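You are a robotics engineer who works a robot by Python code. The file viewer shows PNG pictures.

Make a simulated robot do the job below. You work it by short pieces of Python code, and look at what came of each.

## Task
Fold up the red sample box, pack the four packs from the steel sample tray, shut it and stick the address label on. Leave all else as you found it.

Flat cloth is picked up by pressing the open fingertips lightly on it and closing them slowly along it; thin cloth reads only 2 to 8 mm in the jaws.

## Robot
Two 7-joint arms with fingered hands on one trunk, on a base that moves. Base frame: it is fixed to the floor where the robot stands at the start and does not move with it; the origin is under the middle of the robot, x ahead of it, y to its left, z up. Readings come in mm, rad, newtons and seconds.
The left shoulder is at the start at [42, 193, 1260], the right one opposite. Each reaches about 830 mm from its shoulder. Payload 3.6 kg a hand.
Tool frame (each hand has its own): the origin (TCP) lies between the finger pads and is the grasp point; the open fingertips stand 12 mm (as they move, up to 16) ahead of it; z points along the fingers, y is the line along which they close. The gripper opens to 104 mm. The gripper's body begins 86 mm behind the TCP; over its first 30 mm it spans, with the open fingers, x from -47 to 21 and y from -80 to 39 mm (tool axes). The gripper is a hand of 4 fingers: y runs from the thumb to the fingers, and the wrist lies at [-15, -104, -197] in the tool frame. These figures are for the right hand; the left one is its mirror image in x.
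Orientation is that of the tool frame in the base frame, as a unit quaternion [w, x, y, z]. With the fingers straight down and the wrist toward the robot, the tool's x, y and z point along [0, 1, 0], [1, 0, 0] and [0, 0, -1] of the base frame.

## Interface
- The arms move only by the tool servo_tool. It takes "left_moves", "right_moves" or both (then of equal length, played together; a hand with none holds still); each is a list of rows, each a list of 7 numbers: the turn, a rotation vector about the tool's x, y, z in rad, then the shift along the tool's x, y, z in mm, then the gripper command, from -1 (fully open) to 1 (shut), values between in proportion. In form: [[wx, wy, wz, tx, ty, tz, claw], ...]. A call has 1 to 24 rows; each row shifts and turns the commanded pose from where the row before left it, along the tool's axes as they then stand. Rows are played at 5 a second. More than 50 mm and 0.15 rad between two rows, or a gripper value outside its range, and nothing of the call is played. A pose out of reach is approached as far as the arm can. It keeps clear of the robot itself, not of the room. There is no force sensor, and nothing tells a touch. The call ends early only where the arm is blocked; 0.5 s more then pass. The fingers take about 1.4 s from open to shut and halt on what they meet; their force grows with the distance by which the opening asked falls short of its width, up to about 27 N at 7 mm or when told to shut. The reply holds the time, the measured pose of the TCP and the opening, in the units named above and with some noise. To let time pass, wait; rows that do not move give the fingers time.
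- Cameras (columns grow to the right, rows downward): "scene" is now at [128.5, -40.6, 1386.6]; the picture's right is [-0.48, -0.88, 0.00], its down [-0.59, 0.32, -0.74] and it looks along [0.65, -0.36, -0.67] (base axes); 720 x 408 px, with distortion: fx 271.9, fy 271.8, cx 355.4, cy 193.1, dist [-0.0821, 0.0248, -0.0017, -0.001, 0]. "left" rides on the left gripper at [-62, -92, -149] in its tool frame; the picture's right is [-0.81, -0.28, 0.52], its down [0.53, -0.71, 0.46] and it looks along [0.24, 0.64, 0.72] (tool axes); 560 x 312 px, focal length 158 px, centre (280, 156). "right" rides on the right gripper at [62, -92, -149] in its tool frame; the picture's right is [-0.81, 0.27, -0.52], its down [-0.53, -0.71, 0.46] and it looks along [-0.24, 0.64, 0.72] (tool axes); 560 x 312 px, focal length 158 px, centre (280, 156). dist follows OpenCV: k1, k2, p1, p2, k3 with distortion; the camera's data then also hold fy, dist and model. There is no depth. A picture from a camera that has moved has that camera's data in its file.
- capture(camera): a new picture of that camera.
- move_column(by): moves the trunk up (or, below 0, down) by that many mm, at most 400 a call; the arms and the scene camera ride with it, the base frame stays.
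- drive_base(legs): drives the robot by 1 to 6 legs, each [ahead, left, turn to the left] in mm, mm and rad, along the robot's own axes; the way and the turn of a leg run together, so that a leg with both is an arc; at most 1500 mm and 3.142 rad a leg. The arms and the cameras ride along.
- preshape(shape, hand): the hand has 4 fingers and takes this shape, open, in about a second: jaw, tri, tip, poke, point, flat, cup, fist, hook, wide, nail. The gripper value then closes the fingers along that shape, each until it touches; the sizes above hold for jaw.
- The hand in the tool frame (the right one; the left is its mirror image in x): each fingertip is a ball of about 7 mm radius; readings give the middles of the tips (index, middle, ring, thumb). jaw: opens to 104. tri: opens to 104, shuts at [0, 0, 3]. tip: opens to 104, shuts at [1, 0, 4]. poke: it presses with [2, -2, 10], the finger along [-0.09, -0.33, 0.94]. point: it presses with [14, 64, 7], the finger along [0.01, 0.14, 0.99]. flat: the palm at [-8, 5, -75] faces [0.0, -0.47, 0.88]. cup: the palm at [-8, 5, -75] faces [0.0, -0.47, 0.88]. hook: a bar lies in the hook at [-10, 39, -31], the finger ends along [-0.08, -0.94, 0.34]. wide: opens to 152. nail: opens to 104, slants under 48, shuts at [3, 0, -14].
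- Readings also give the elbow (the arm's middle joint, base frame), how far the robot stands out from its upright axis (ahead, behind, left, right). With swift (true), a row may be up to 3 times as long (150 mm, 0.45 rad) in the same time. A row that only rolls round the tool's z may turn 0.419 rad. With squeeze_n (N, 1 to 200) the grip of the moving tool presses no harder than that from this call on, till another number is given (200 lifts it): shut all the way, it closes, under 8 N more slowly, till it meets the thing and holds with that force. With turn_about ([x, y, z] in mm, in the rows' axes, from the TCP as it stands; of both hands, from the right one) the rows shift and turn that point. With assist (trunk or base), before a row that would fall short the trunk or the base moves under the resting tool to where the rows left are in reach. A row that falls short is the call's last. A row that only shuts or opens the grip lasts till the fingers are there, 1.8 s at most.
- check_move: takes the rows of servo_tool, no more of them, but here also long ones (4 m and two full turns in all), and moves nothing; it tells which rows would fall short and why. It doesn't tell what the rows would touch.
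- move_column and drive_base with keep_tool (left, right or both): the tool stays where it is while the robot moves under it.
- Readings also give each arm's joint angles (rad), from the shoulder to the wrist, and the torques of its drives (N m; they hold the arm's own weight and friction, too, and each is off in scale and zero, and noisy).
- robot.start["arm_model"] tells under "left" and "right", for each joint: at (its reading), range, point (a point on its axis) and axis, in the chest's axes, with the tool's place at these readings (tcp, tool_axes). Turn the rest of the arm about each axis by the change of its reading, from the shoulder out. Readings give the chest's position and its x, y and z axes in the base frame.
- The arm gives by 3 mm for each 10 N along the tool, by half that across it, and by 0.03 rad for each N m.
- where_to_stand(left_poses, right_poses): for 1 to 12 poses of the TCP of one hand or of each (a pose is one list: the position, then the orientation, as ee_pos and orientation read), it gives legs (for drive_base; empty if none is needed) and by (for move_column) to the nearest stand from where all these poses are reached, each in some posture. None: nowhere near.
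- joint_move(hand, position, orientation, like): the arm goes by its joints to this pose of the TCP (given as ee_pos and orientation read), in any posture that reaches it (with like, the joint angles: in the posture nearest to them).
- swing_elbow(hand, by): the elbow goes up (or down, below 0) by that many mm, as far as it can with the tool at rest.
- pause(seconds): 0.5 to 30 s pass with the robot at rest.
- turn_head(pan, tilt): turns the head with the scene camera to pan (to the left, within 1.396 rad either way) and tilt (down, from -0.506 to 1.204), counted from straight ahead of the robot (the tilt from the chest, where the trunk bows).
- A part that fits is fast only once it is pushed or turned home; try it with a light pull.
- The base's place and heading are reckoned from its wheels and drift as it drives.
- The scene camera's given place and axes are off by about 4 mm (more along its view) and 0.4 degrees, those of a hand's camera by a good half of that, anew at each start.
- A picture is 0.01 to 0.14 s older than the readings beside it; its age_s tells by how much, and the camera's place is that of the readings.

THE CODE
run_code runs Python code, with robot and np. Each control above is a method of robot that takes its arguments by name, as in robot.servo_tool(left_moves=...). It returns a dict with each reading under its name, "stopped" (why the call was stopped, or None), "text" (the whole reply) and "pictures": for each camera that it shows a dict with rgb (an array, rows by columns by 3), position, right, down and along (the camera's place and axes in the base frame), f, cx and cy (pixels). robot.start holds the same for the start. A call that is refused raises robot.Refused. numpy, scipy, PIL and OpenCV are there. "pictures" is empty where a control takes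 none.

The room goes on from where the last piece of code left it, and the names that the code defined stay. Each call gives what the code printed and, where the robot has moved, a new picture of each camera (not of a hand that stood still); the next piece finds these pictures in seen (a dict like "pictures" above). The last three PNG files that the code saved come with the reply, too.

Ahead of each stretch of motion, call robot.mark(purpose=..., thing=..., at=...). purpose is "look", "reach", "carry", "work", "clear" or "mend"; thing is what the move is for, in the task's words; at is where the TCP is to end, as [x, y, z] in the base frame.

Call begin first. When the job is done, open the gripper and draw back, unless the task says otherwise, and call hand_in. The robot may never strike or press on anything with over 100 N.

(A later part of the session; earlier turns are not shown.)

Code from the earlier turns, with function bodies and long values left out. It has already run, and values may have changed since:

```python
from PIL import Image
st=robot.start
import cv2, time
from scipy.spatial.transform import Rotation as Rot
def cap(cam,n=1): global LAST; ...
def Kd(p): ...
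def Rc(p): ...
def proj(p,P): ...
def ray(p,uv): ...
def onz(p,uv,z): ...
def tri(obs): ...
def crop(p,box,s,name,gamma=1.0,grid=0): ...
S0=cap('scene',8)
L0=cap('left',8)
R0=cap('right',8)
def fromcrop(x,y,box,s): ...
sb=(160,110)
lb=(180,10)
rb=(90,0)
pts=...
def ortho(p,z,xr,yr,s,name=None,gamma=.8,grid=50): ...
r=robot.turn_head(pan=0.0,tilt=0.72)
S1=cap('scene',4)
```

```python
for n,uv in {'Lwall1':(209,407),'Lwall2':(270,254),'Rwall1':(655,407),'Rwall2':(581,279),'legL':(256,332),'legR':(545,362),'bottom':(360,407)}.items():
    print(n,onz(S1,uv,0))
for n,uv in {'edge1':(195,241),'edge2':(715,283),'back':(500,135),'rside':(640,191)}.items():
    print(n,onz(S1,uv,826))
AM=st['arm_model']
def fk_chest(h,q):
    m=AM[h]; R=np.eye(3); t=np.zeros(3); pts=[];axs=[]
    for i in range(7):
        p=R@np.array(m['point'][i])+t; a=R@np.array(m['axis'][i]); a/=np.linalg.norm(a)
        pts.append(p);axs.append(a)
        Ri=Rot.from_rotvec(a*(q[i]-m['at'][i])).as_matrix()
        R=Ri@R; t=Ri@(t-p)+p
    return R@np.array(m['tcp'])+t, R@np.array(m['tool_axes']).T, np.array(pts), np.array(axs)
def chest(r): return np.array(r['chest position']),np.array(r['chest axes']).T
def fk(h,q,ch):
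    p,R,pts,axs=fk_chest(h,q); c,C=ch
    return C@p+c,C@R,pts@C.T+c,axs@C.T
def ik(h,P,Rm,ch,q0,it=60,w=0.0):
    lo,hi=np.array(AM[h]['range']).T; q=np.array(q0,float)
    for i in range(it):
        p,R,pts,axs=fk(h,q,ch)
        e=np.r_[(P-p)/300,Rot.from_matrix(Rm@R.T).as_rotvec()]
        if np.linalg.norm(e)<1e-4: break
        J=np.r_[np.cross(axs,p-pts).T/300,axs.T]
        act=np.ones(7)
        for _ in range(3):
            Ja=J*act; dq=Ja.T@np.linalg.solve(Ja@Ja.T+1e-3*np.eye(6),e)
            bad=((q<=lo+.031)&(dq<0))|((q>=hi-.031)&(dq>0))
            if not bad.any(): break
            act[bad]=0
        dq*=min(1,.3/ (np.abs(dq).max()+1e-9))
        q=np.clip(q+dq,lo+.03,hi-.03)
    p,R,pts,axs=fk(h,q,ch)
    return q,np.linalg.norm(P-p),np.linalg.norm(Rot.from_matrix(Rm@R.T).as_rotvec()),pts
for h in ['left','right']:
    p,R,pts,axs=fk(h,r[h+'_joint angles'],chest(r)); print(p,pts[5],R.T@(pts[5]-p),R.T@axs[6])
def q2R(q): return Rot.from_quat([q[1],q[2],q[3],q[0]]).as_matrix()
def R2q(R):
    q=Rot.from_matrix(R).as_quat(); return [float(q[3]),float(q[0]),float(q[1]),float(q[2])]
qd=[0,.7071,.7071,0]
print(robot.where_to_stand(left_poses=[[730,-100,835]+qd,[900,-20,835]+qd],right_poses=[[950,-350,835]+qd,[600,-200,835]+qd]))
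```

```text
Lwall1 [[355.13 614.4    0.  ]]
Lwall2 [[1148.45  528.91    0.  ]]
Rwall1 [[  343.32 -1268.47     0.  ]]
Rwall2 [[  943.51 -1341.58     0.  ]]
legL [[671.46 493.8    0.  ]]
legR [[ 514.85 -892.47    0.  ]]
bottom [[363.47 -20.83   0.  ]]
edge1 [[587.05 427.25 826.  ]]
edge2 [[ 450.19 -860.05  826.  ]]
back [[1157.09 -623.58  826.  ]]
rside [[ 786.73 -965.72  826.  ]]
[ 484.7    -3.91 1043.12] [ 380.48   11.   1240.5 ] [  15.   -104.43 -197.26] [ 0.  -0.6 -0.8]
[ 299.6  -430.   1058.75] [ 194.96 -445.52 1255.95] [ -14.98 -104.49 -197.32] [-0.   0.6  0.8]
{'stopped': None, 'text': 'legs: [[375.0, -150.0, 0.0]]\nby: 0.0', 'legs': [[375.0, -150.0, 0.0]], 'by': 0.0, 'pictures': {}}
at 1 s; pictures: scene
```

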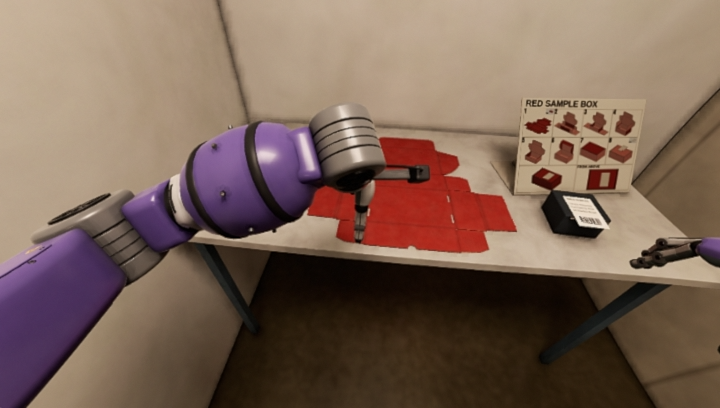

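```python
for x in [700,800,900,1000,1050,1100,1150]:
    print(x,robot.where_to_stand(left_poses=[[x,-20,835]+qd],right_poses=[[x,-300,835]+qd])['text'].replace('\n',' '))
def ori(h,yaw=0,pitch=0,roll=0):
    # fingers down, tool y along heading 'yaw' (deg, ccw from +u); pitch: fingers swing toward tool +y; roll: fingers swing toward the left of heading
    R0=np.array([[0,1,0],[1,0,0],[0,0,-1.]])
    return Rot.from_euler('z',yaw,degrees=True).as_matrix()@Rot.from_euler('x',roll,degrees=True).as_matrix()@Rot.from_euler('y',-pitch,degrees=True).as_matrix()@R0
print(ori('r',0,30,0),ori('r',0,0,30))
rng=np.random.default_rng(0)
def reach(h,P,Rm,ch,n=6):
    lo,hi=np.array(AM[h]['range']).T
    best=None
    for k in range(n):
        q0=np.array(AM[h]['at']) if k==0 else lo+(hi-lo)*(0.2+.6*rng.random(7))
        q,ep,er,pts=ik(h,np.array(P,float),Rm,ch,q0,40)
        if ep<1 and er<.01: return True,q
    return False,q
C=chest(r)[1]
for D in [400,480]:
    ch=(np.array([27-D,0,1266.7-826]),C)
    print('D',D)
    for name,P in {'front':(-165,0,5),'frontR':(-160,-100,5),'ctr':(0,0,5),'side':(0,-300,5),'rearear':(120,-205,5),'behind':(170,-60,40),'lidtop':(80,0,280)}.items():
        s=''
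        for yaw in [-45,0,45,90,135,180]:
            s+=' y%d:'%yaw+''.join('X' if reach('right',P,ori('r',yaw,p),ch,3)[0] else '.' for p in [-30,0,30,60])
        print(name.ljust(8),s)
```

```text
700 legs: [[75.0, -75.0, 0.0]] by: -100.0
800 legs: [[150.0, -75.0, 0.0]] by: -200.0
900 legs: [[300.0, 0.0, 0.0]] by: -100.0
1000 legs: [[375.0, -75.0, 0.0]] by: -100.0
1050 legs: [[450.0, 0.0, 0.0]] by: -100.0
1100 legs: [[450.0, -75.0, 0.0]] by: -200.0
1150 legs: [[525.0, -75.0, 0.0]] by: -100.0
[[ 0.    0.87  0.5 ]
 [ 1.    0.    0.  ]
 [ 0.    0.5  -0.87]] [[ 0.    1.    0.  ]
 [ 0.87  0.    0.5 ]
 [ 0.5   0.   -0.87]]
D 400
front     y-45:XXXX y0:XXXX y45:XXXX y90:XXXX y135:X.XX y180:XXX.
frontR    y-45:XXXX y0:XXXX y45:XXXX y90:XXXX y135:XXXX y180:XXX.
ctr       y-45:XXXX y0:XXXX y45:XXXX y90:XXXX y135:X.X. y180:XX..
side      y-45:XXXX y0:XXXX y45:XXXX y90:XXX. y135:X... y180:XX..
rearear   y-45:XXXX y0:XXXX y45:XXXX y90:XX.. y135:X... y180:X...
behind    y-45:XXXX y0:XXXX y45:XXXX y90:XX.. y135:X... y180:X...
lidtop    y-45:XXXX y0:XXXX y45:XXXX y90:X.XX y135:X.X. y180:XX..
D 480
front     y-45:XXXX y0:XXXX y45:XXXX y90:XXXX y135:XX.. y180:XXX.
frontR    y-45:XXXX y0:XXXX y45:XXXX y90:XXXX y135:XXX. y180:XXX.
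ctr       y-45:XXX. y0:XXXX y45:XXXX y90:XXX. y135:.X.. y180:X...
side      y-45:XXXX y0:XXXX y45:XXXX y90:XX.. y135:XX.. y180:XX..
rearear   y-45:XXXX y0:XXXX y45:.XX. y90:.... y135:X... y180:X...
behind    y-45:.XX. y0:.XXX y45:.XXX y90:.... y135:.... y180:....
lidtop    y-45:X.XX y0:X.XX y45:.XXX y90:XXXX y135:X... y180:X...
at 1 s; pictures: scene
```

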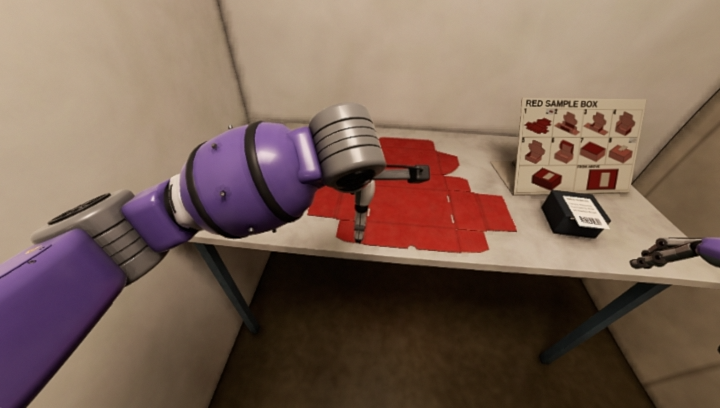

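```python
crop(R0,(0,0,560,312),3,'r.png',0.45)
for uv in [(90,262),(40,245),(5,290)]:
    print([onz(R0,uv,z)[0] for z in (100,300,600)])
```

```text
[array([  96.77, -121.54,  100.  ]), array([ 116.69, -166.67,  300.  ]), array([ 146.56, -234.36,  600.  ])]
[array([ 97.26,  58.61, 100.  ]), array([117.08, -19.1 , 300.  ]), array([ 146.82, -135.65,  600.  ])]
[array([-34.6 ,  21.46, 100.  ]), array([  9.07, -49.53, 300.  ]), array([  74.58, -156.01,  600.  ])]
at 1 s; pictures: r.png
```

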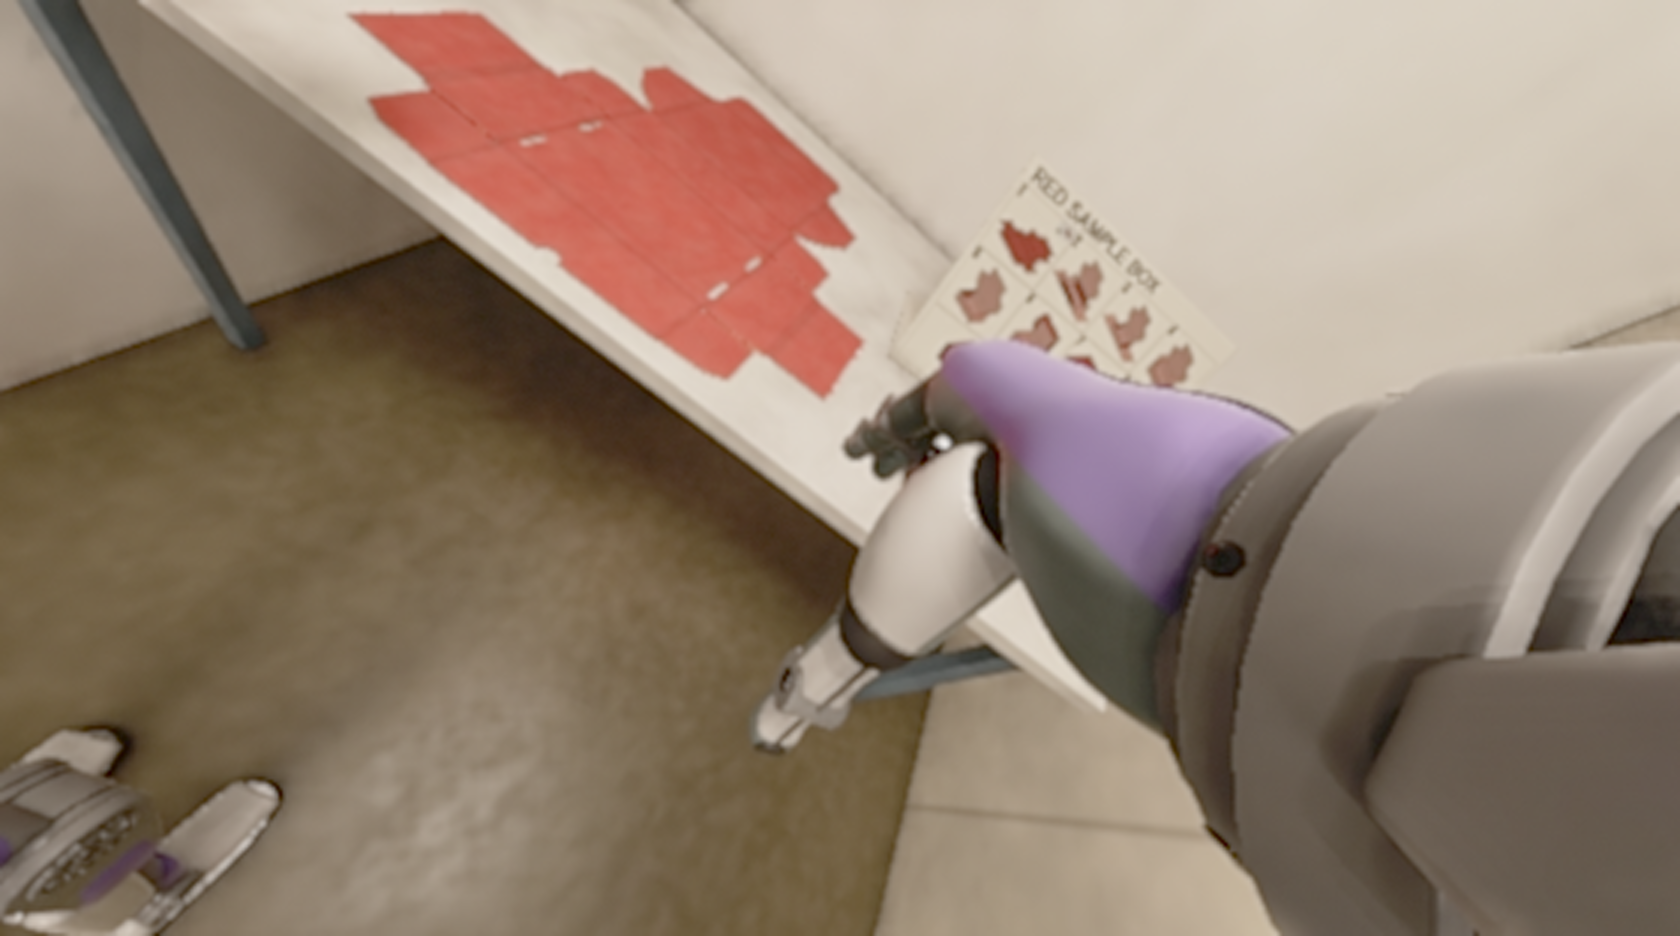

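```python
robot.mark(purpose="reach",thing="red sample box",at=[787,-176,1042])
r=robot.drive_base(legs=[[311,-102,-0.0997]])
print(r['text'])
```

```text
time: 3.9
left_ee_pos: [786.8, -163.0, 1041.9]
left_orientation: [0.0, 0.739, 0.673, 0.001]
left_opening: 103.2
left_shape: jaw
left_fingertips: [[-6.1, 57.3, 2.9], [10.7, 58.8, 4.5], [27.7, 59.9, -0.1], [0.4, -58.6, 2.3]]
left_joint angles: [1.489, 0.37, -1.194, 1.953, 0.637, -1.775, 1.283]
left_joint torques: [16.18, 0.19, 4.92, 2.02, -0.65, 0.28, 0.1]
left_elbow: [652.0, 136.2, 1155.8]
right_ee_pos: [561.6, -569.9, 1058.6]
right_orientation: [0.0, 0.74, 0.673, -0.001]
right_opening: 103.5
right_shape: jaw
right_fingertips: [[6.3, 57.6, 3.2], [-11.6, 59.6, 3.2], [-28.2, 58.7, -0.1], [-0.2, -58.6, 2.2]]
right_joint angles: [0.443, 2.471, -0.956, 2.311, 1.436, 0.098, 0.606]
right_joint torques: [1.76, 12.95, 2.39, -2.55, 0.01, 0.62, 0.18]
right_elbow: [296.1, -519.7, 1489.0]
trunk travel left (down, up): [-484.0, 52.0]
robot x, y, heading: [306.3, -110.6, -0.089]
stands out: [561.0, 260.0, 345.0, 526.0]
chest position: [327.3, -113.8, 1266.0]
chest axes: [[0.9456, -0.0897, -0.3127], [0.0945, 0.9955, 0.0002], [0.3113, -0.0297, 0.9498]]
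head pan, tilt: [-0.002, 0.719]
at 4 s; pictures: scene, right, left
```

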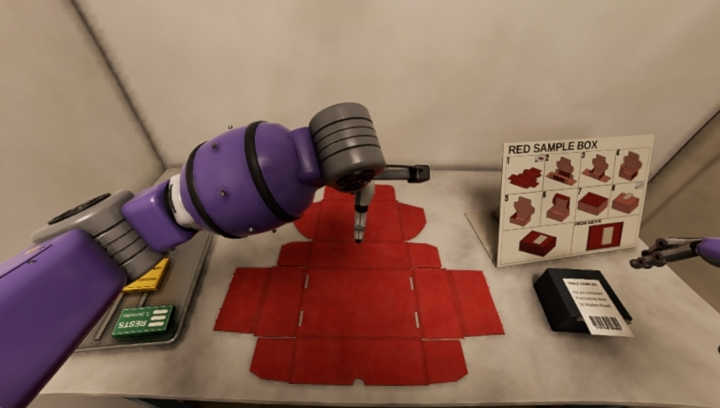

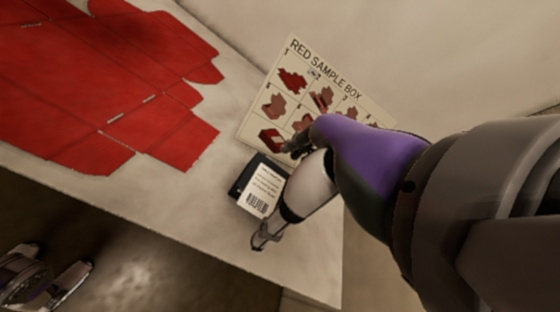

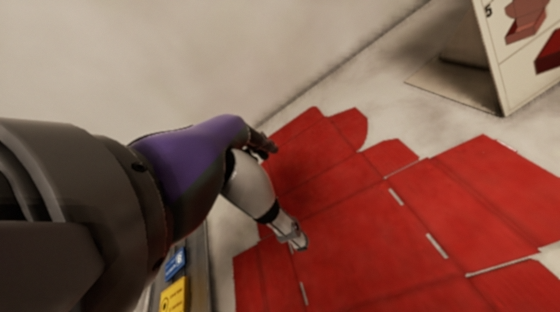

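```python
ST=r
S2=cap('scene',8);L2=cap('left',8);R2=cap('right',8)
crop(S2,(200,170,520,400),5,'s.png',0.7,20)
crop(L2,(220,90,560,312),5,'l.png',0.7,20)
crop(R2,(0,0,300,230),5,'r.png',0.7,20)
```

```text
at 4 s; pictures: s.png, l.png, r.png
```

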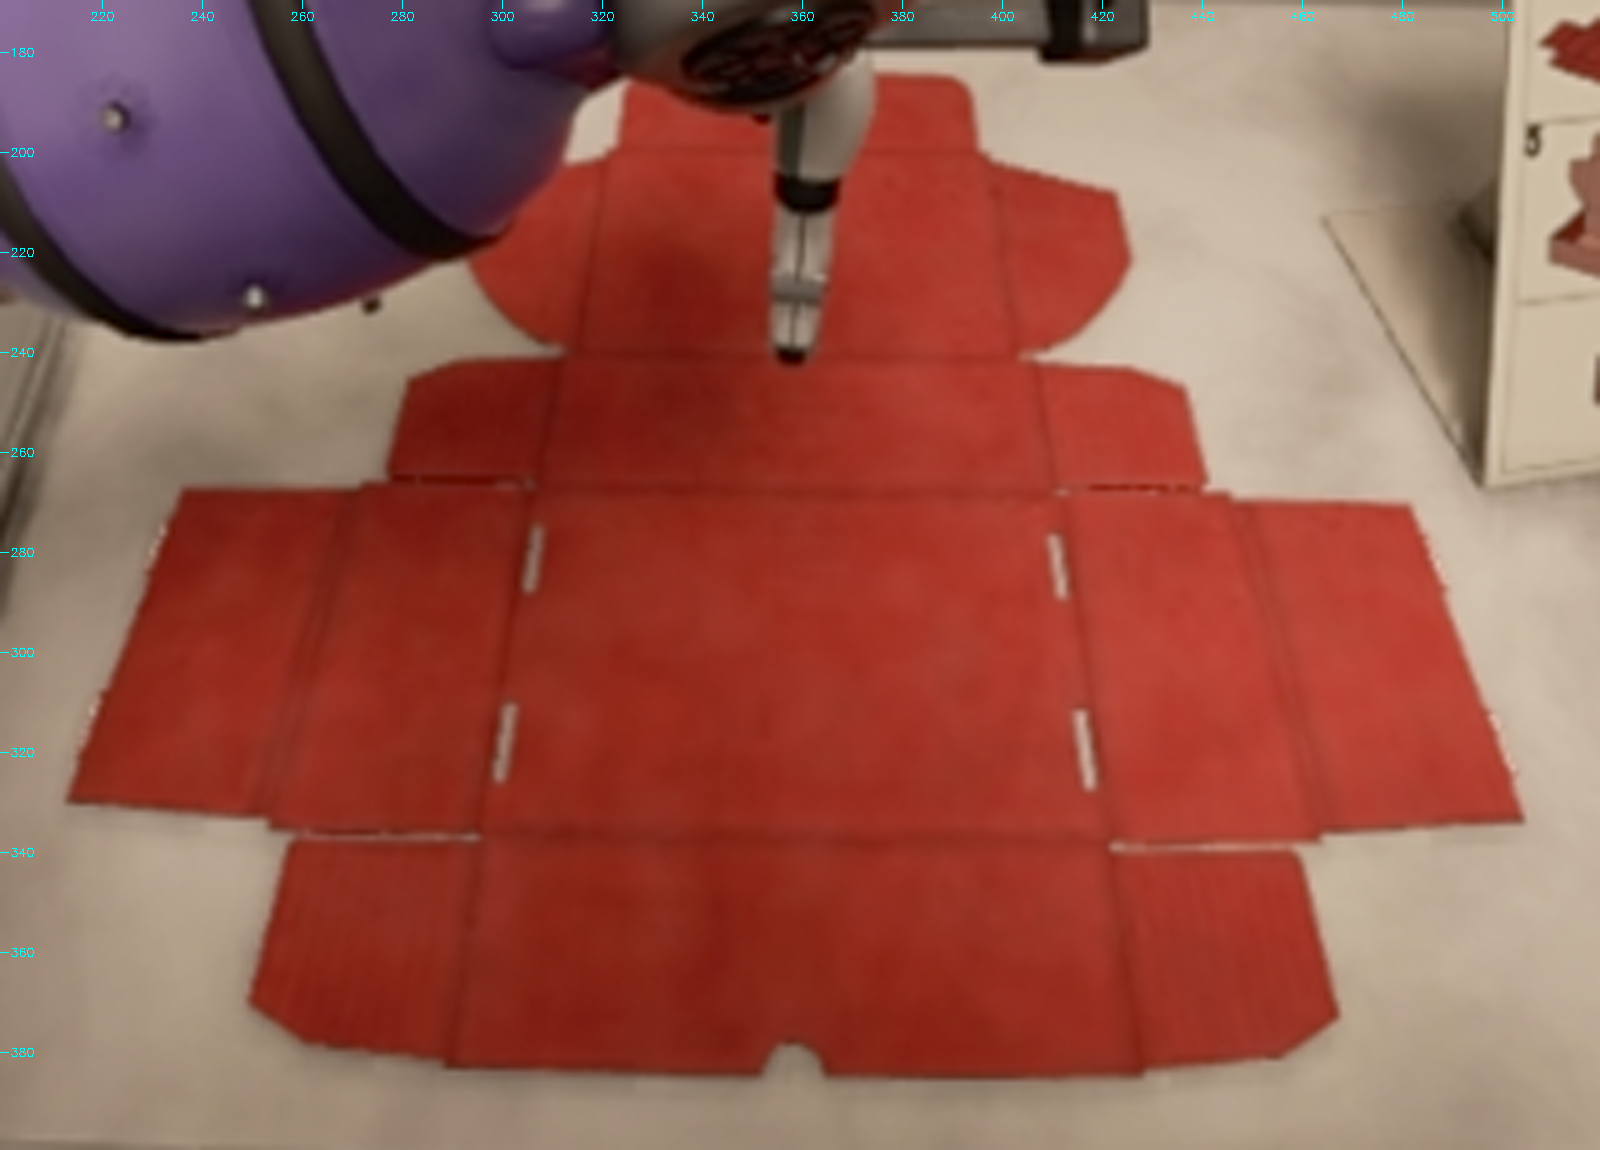

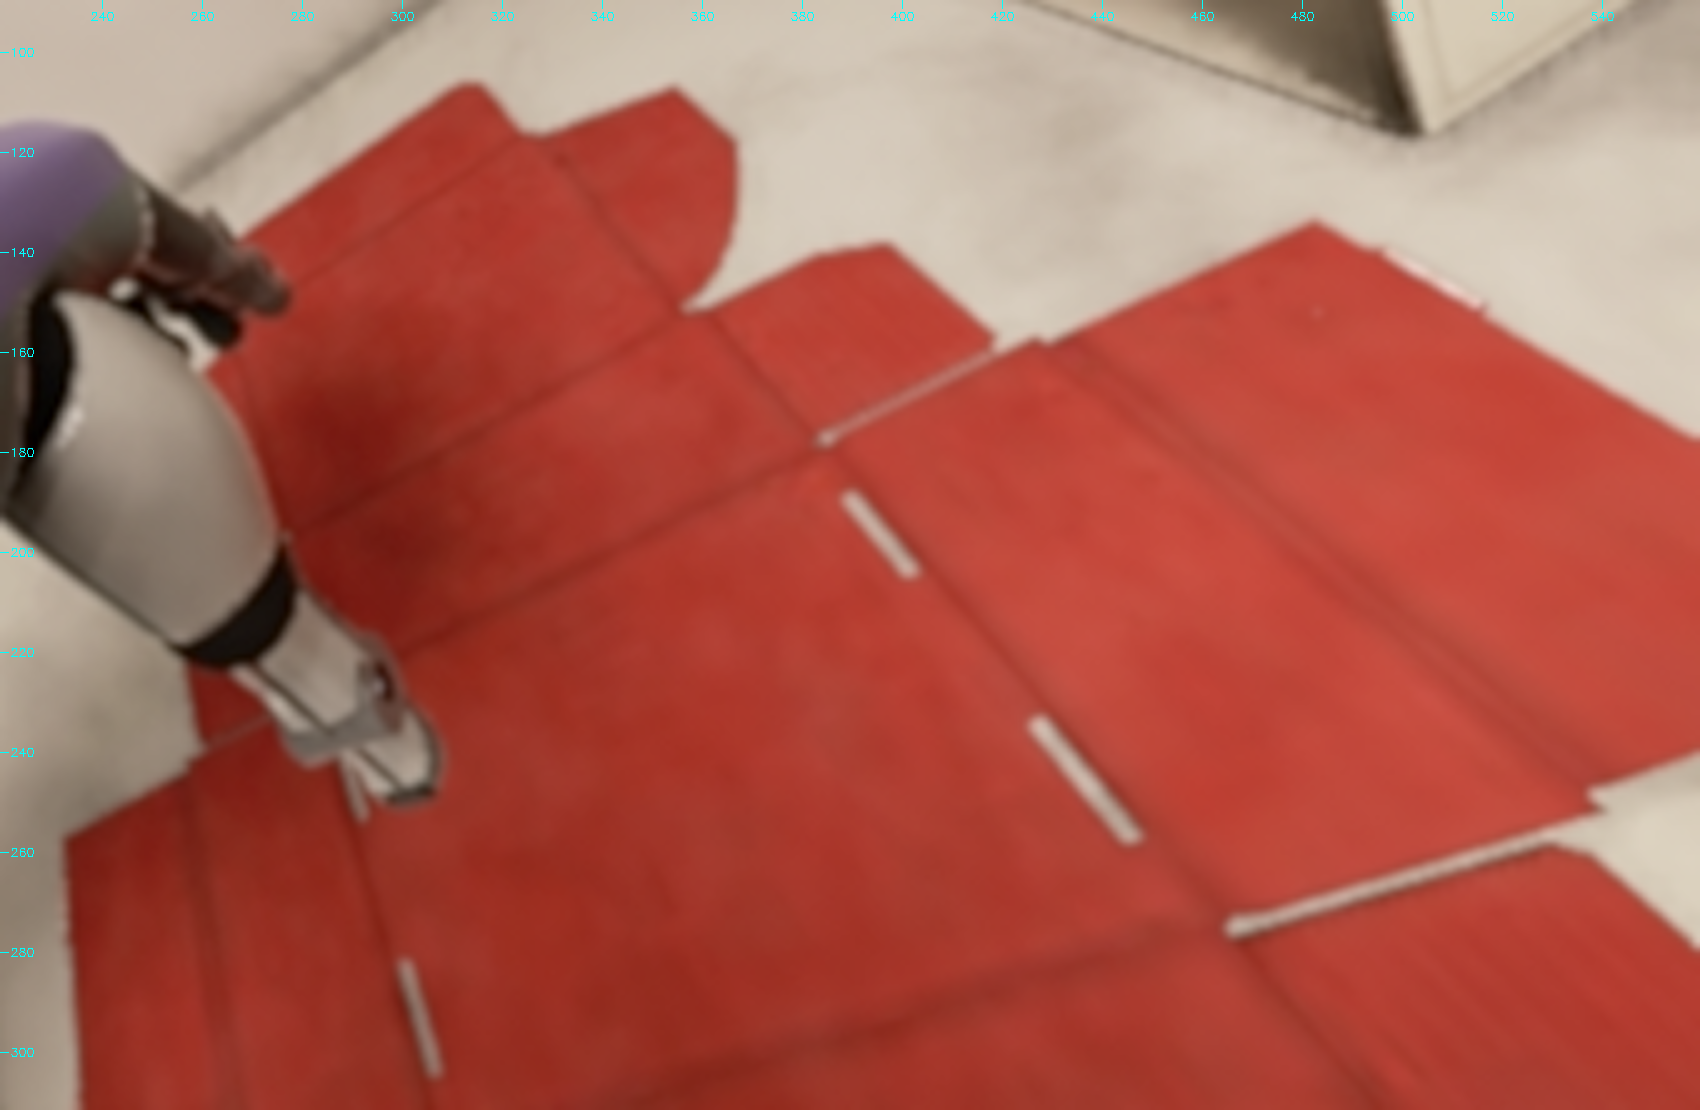

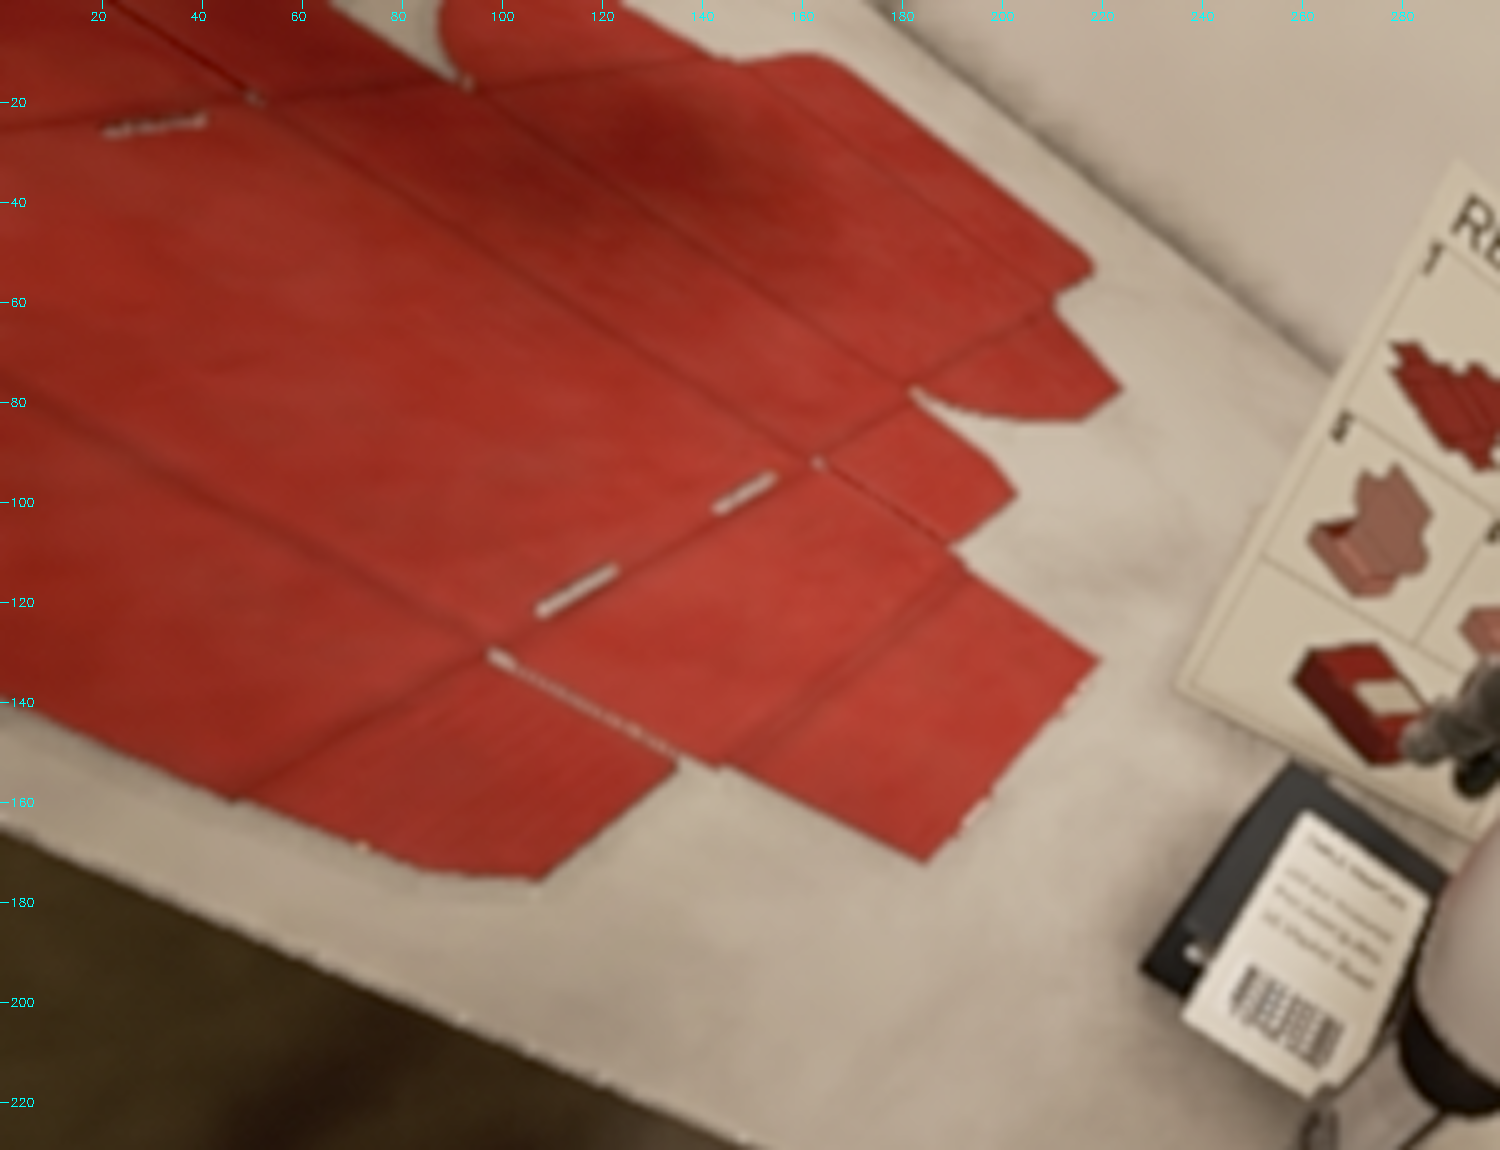

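```python
crop(S2,(490,128,660,275),9,'s.png',0.7)
crop(S2,(525,255,645,345),10,'l.png',0.6,20)
crop(S2,(60,220,230,360),8,'r.png',0.7,20)
```

```text
at 4 s; pictures: s.png, l.png, r.png
```

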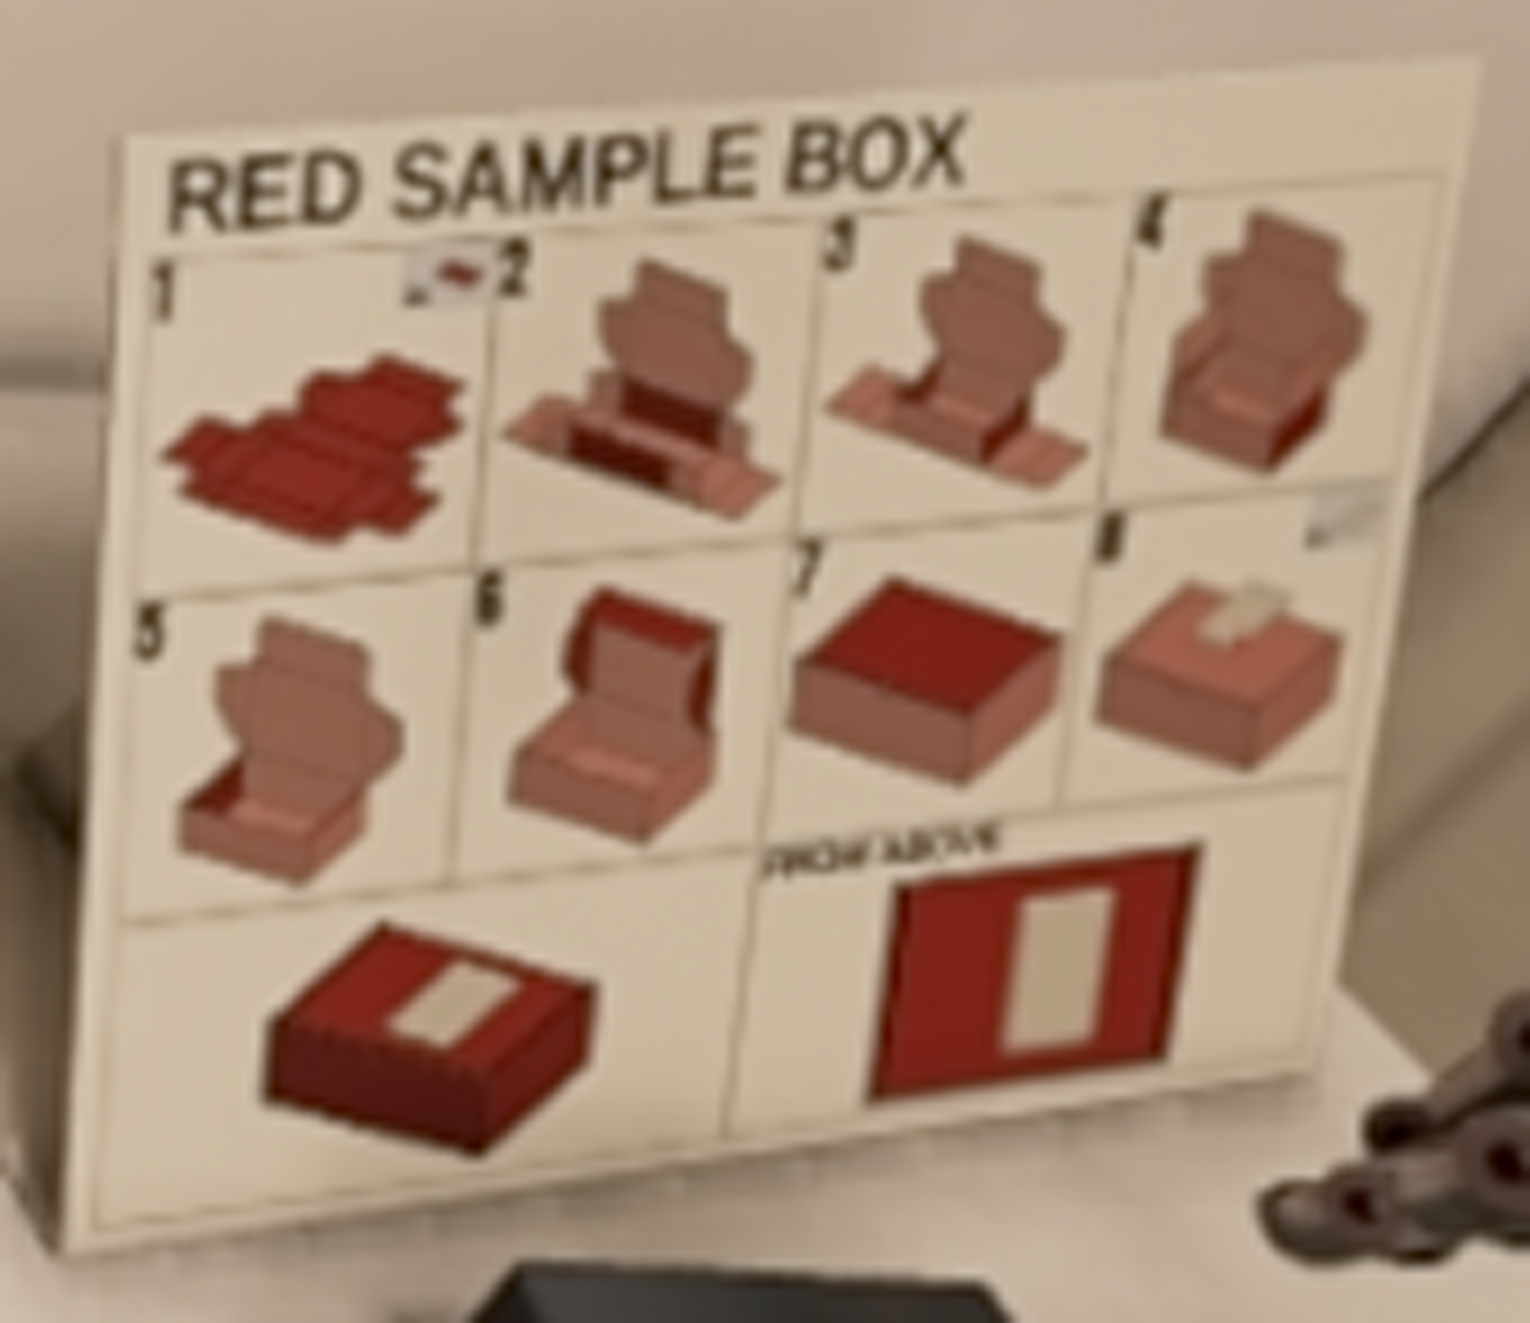

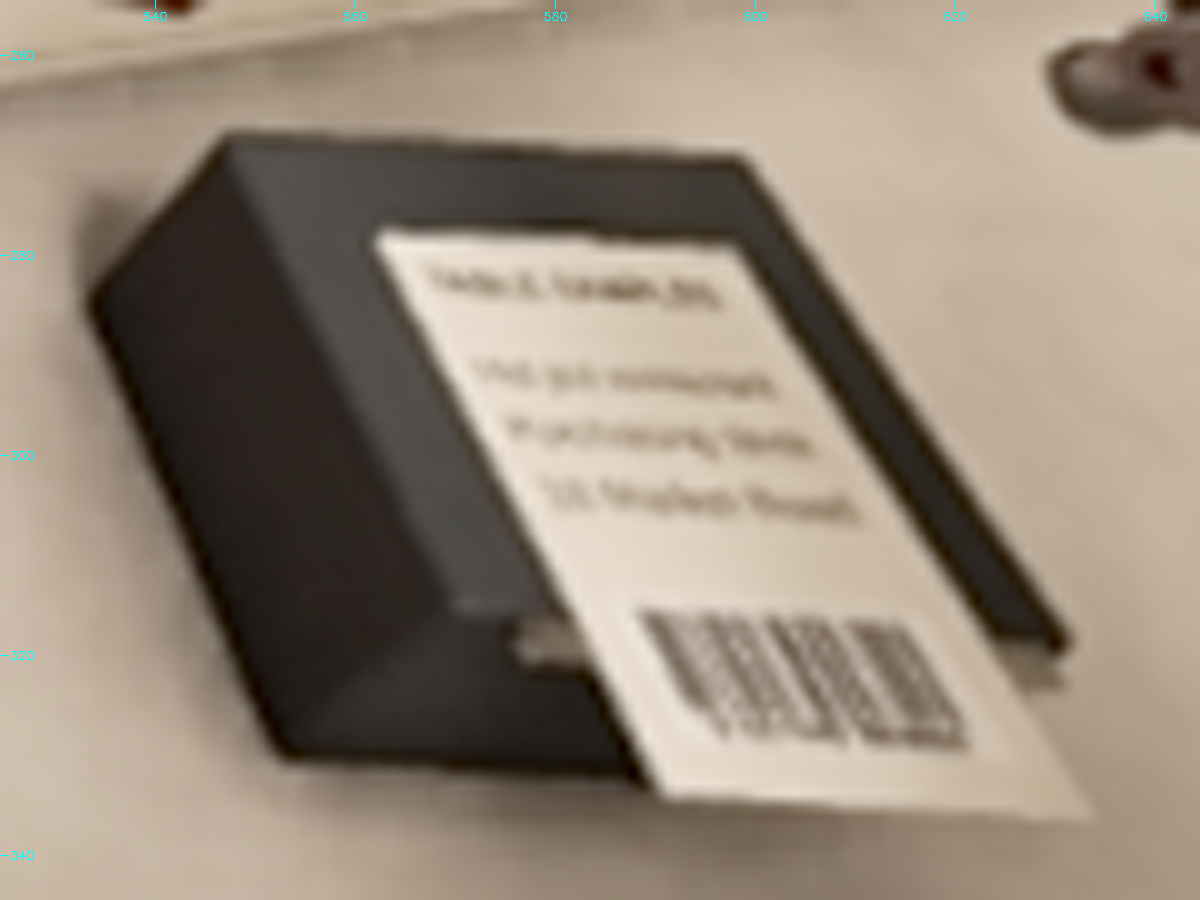

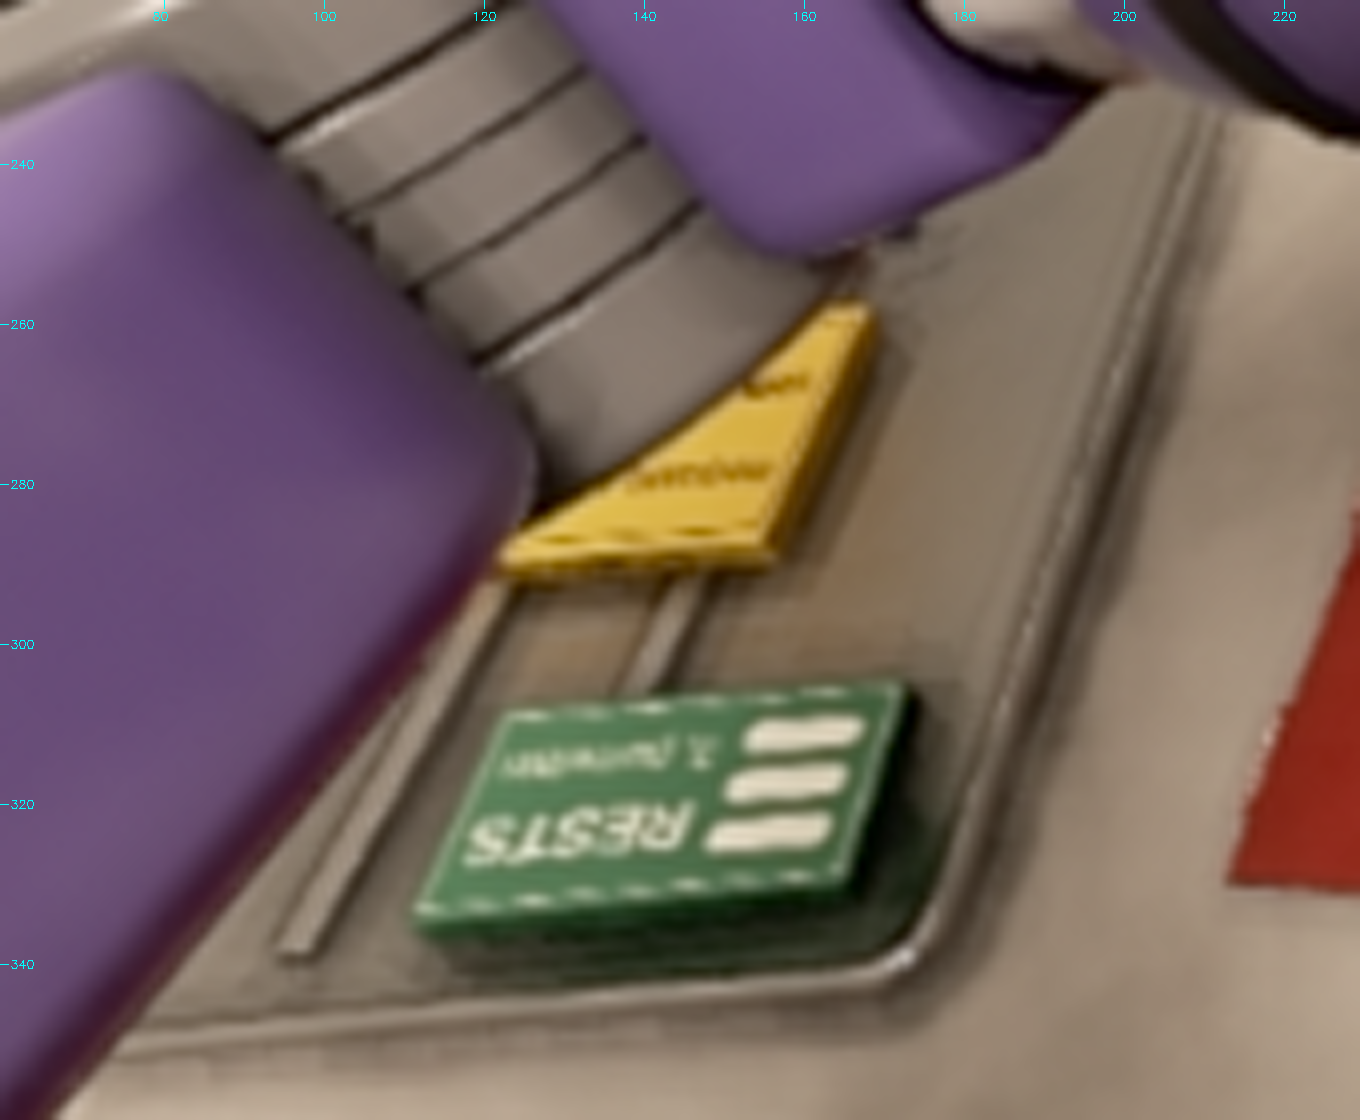

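```python
def fx(p):
    p=dict(p)
    if p['f']==158.0 and p['cx']==280: p['cx']=279.5;p['cy']=155.5
    return p
L2=fx(L2);R2=fx(R2);L0=fx(L0);R0=fx(R0)
s2=(200,170);l2=(220,90);r2=(0,0)
F={'slotRb':((1058,567),(880,534),(745,494)),
'slotRf':((1086,749),(1085,780),(577,591)),
'slotLb':((534,558),None,(155,127)),
'slotLf':((505,742),(420,1018),None),
'innerRb':((1410,505),(1316,220),(1101,660)),
'innerRf':((1524,822),None,(926,864)),
'innerLb':((183,490),(64,840),None),
'earRb':((1185,386),(889,242),(1018,493)),
'earRf':((1339,1017),None,(541,881)),
'dustR1':((1116,193),(676,87),(1124,388)),
'dustR2':((1131,260),(737,140),(1085,419)),
}
for k,v in F.items():
    obs=[(p,fromcrop(*a,b,5)) for p,a,b in zip((S2,L2,R2),v,(s2,l2,r2)) if a]
    print(k,*tri(obs))
for k,(a,b,c) in pts.items() if isinstance(pts,dict) else []:
    pass
```

```text
slotRb [ 760.07 -285.16  822.74] [array([-0.38, -0.52]), array([0.6 , 0.47]), array([0.23, 0.2 ])]
slotRf [ 674.28 -276.14  823.05] [array([-0.43, -0.4 ]), array([0.77, 0.43]), array([0.23, 0.19])]
slotLb [784.09 -44.93 826.03] [array([-0.04,  0.43]), array([ 0.44, -0.24])]
slotLf [700.75 -34.53 823.29] [array([-0.24, -0.23]), array([0.36, 0.09])]
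innerRb [ 772.54 -463.59  824.4 ] [array([-0.46, -0.74]), array([0.91, 0.74]), array([0.22, 0.2 ])]
innerRf [ 622.76 -447.51  824.58] [array([-0.17, -0.93]), array([-0.53,  0.66])]
innerLb [835.91 126.76 825.72] [array([0.09, 0.14]), array([-0.13, -0.1 ])]
earRb [ 852.56 -374.71  826.42] [array([-0.48, -0.35]), array([0.69, 0.3 ]), array([0.22, 0.05])]
earRf [ 563.68 -344.88  823.25] [array([-0.08, -0.4 ]), array([-0.3,  0.3])]
dustR1 [ 996.04 -378.6   826.16] [array([-0.48, -0.38]), array([0.64, 0.14]), array([0.08, 0.04])]
dustR2 [ 943.9  -373.5   825.35] [array([-0.18, -0.63]), array([0.4 , 0.32]), array([-0.05,  0.19])]
at 4 s; pictures: none, as the robot has not moved
```

```python
class Fr:
    def __init__(s,x,y,z,a): s.o=np.array([x,y,z],float); s.a=a; s.R=Rot.from_euler('z',a,degrees=True).as_matrix()
    def w(s,P): return np.array(P,float)@s.R.T+s.o
    def b(s,P): return (np.array(P,float)-s.o)@s.R
B=Fr(730,-160.3,822.5,-6.0)
def orthoB(p,z,xr,yr,s,name=None,gamma=.7,grid=50,F=None):
    F=F or B
    q=dict(p); q['position']=F.b(p['position'])
    for k in ['right','down','along']: q[k]=np.array(p[k])@F.R
    return ortho(q,z,xr,yr,s,name,gamma,grid)
orthoB(S2,2,(-220,420),(-330,330),2.4,'s.png')
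def sb_(x,y): return B.b(onz(S2,fromcrop(x,y,s2,5),B.o[2]+2))[0][:2]
for n,pl in {'slots':[(1058,567),(1086,749),(534,558),(505,742)],'slotends':[(1055,535),(1062,599),(1080,710),(1092,789)],'basecorners':[(1063,495),(1109,842),(529,488),(481,832)],'front':[(1145,1075),(445,1066),(794,1042)],
 'earF':[(1298,853),(1339,1017),(1283,1055),(289,843),(248,1000),(305,1041)],'side':[(1228,493),(1320,840),(1250,502),(1338,833),(1410,505),(1524,822),(362,484),(270,828),(183,490),(67,802)],
 'earB':[(1207,484),(1185,386),(1132,369),(1040,364),(387,476),(408,380),(461,362),(550,359)],'lid':[(1018,357),(579,352),(995,163),(607,160),(978,152),(618,150),(950,76),(1116,193),(1131,260),(1090,320)]}.items():
    print(n,[tuple(np.round(sb_(*a),1)) for a in pl].__repr__().replace('np.float64',''))
```

```text
slots [((40.6), (-121.4)), ((-44.8), (-121.5)), ((43.8), (120.7)), ((-43.2), (121.2))]
slotends [((57.4), (-122.3)), ((24.3), (-121.0)), ((-27.8), (-121.5)), ((-61.5), (-121.5))]
basecorners [((79.3), (-129.1)), ((-82.7), (-125.2)), ((81.6), (128.4)), ((-80.3), (125.3))]
front [((-164.5), (-125.3)), ((-163.0), (125.2)), ((-153.3), (0.2))]
earF [((-88.2), (-200.2)), ((-147.1), (-200.5)), ((-159.0), (-176.6)), ((-86.7), (201.5)), ((-143.7), (202.2)), ((-156.5), (177.6))]
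side [((79.9), (-209.8)), ((-83.4), (-210.4)), ((74.7), (-219.3)), ((-80.8), (-218.5)), ((71.9), (-297.6)), ((-78.5), (-296.6)), ((82.3), (210.2)), ((-81.1), (210.8)), ((76.5), (297.5)), ((-73.9), (297.7))]
earB [((85.1), (-200.6)), ((144.6), (-202.2)), ((155.9), (-176.5)), ((159.3), (-128.5)), ((87.1), (198.9)), ((145.8), (200.7)), ((158.1), (175.1)), ((160.8), (128.5))]
lid [((163.9), (-117.4)), ((165.7), (113.8)), ((313.2), (-121.6)), ((314.1), (114.0)), ((323.0), (-112.3)), ((323.2), (108.2)), ((396.0), (-101.4)), ((287.5), (-191.1)), ((233.4), (-190.1)), ((189.3), (-159.6))]
at 4 s; pictures: s.png
```

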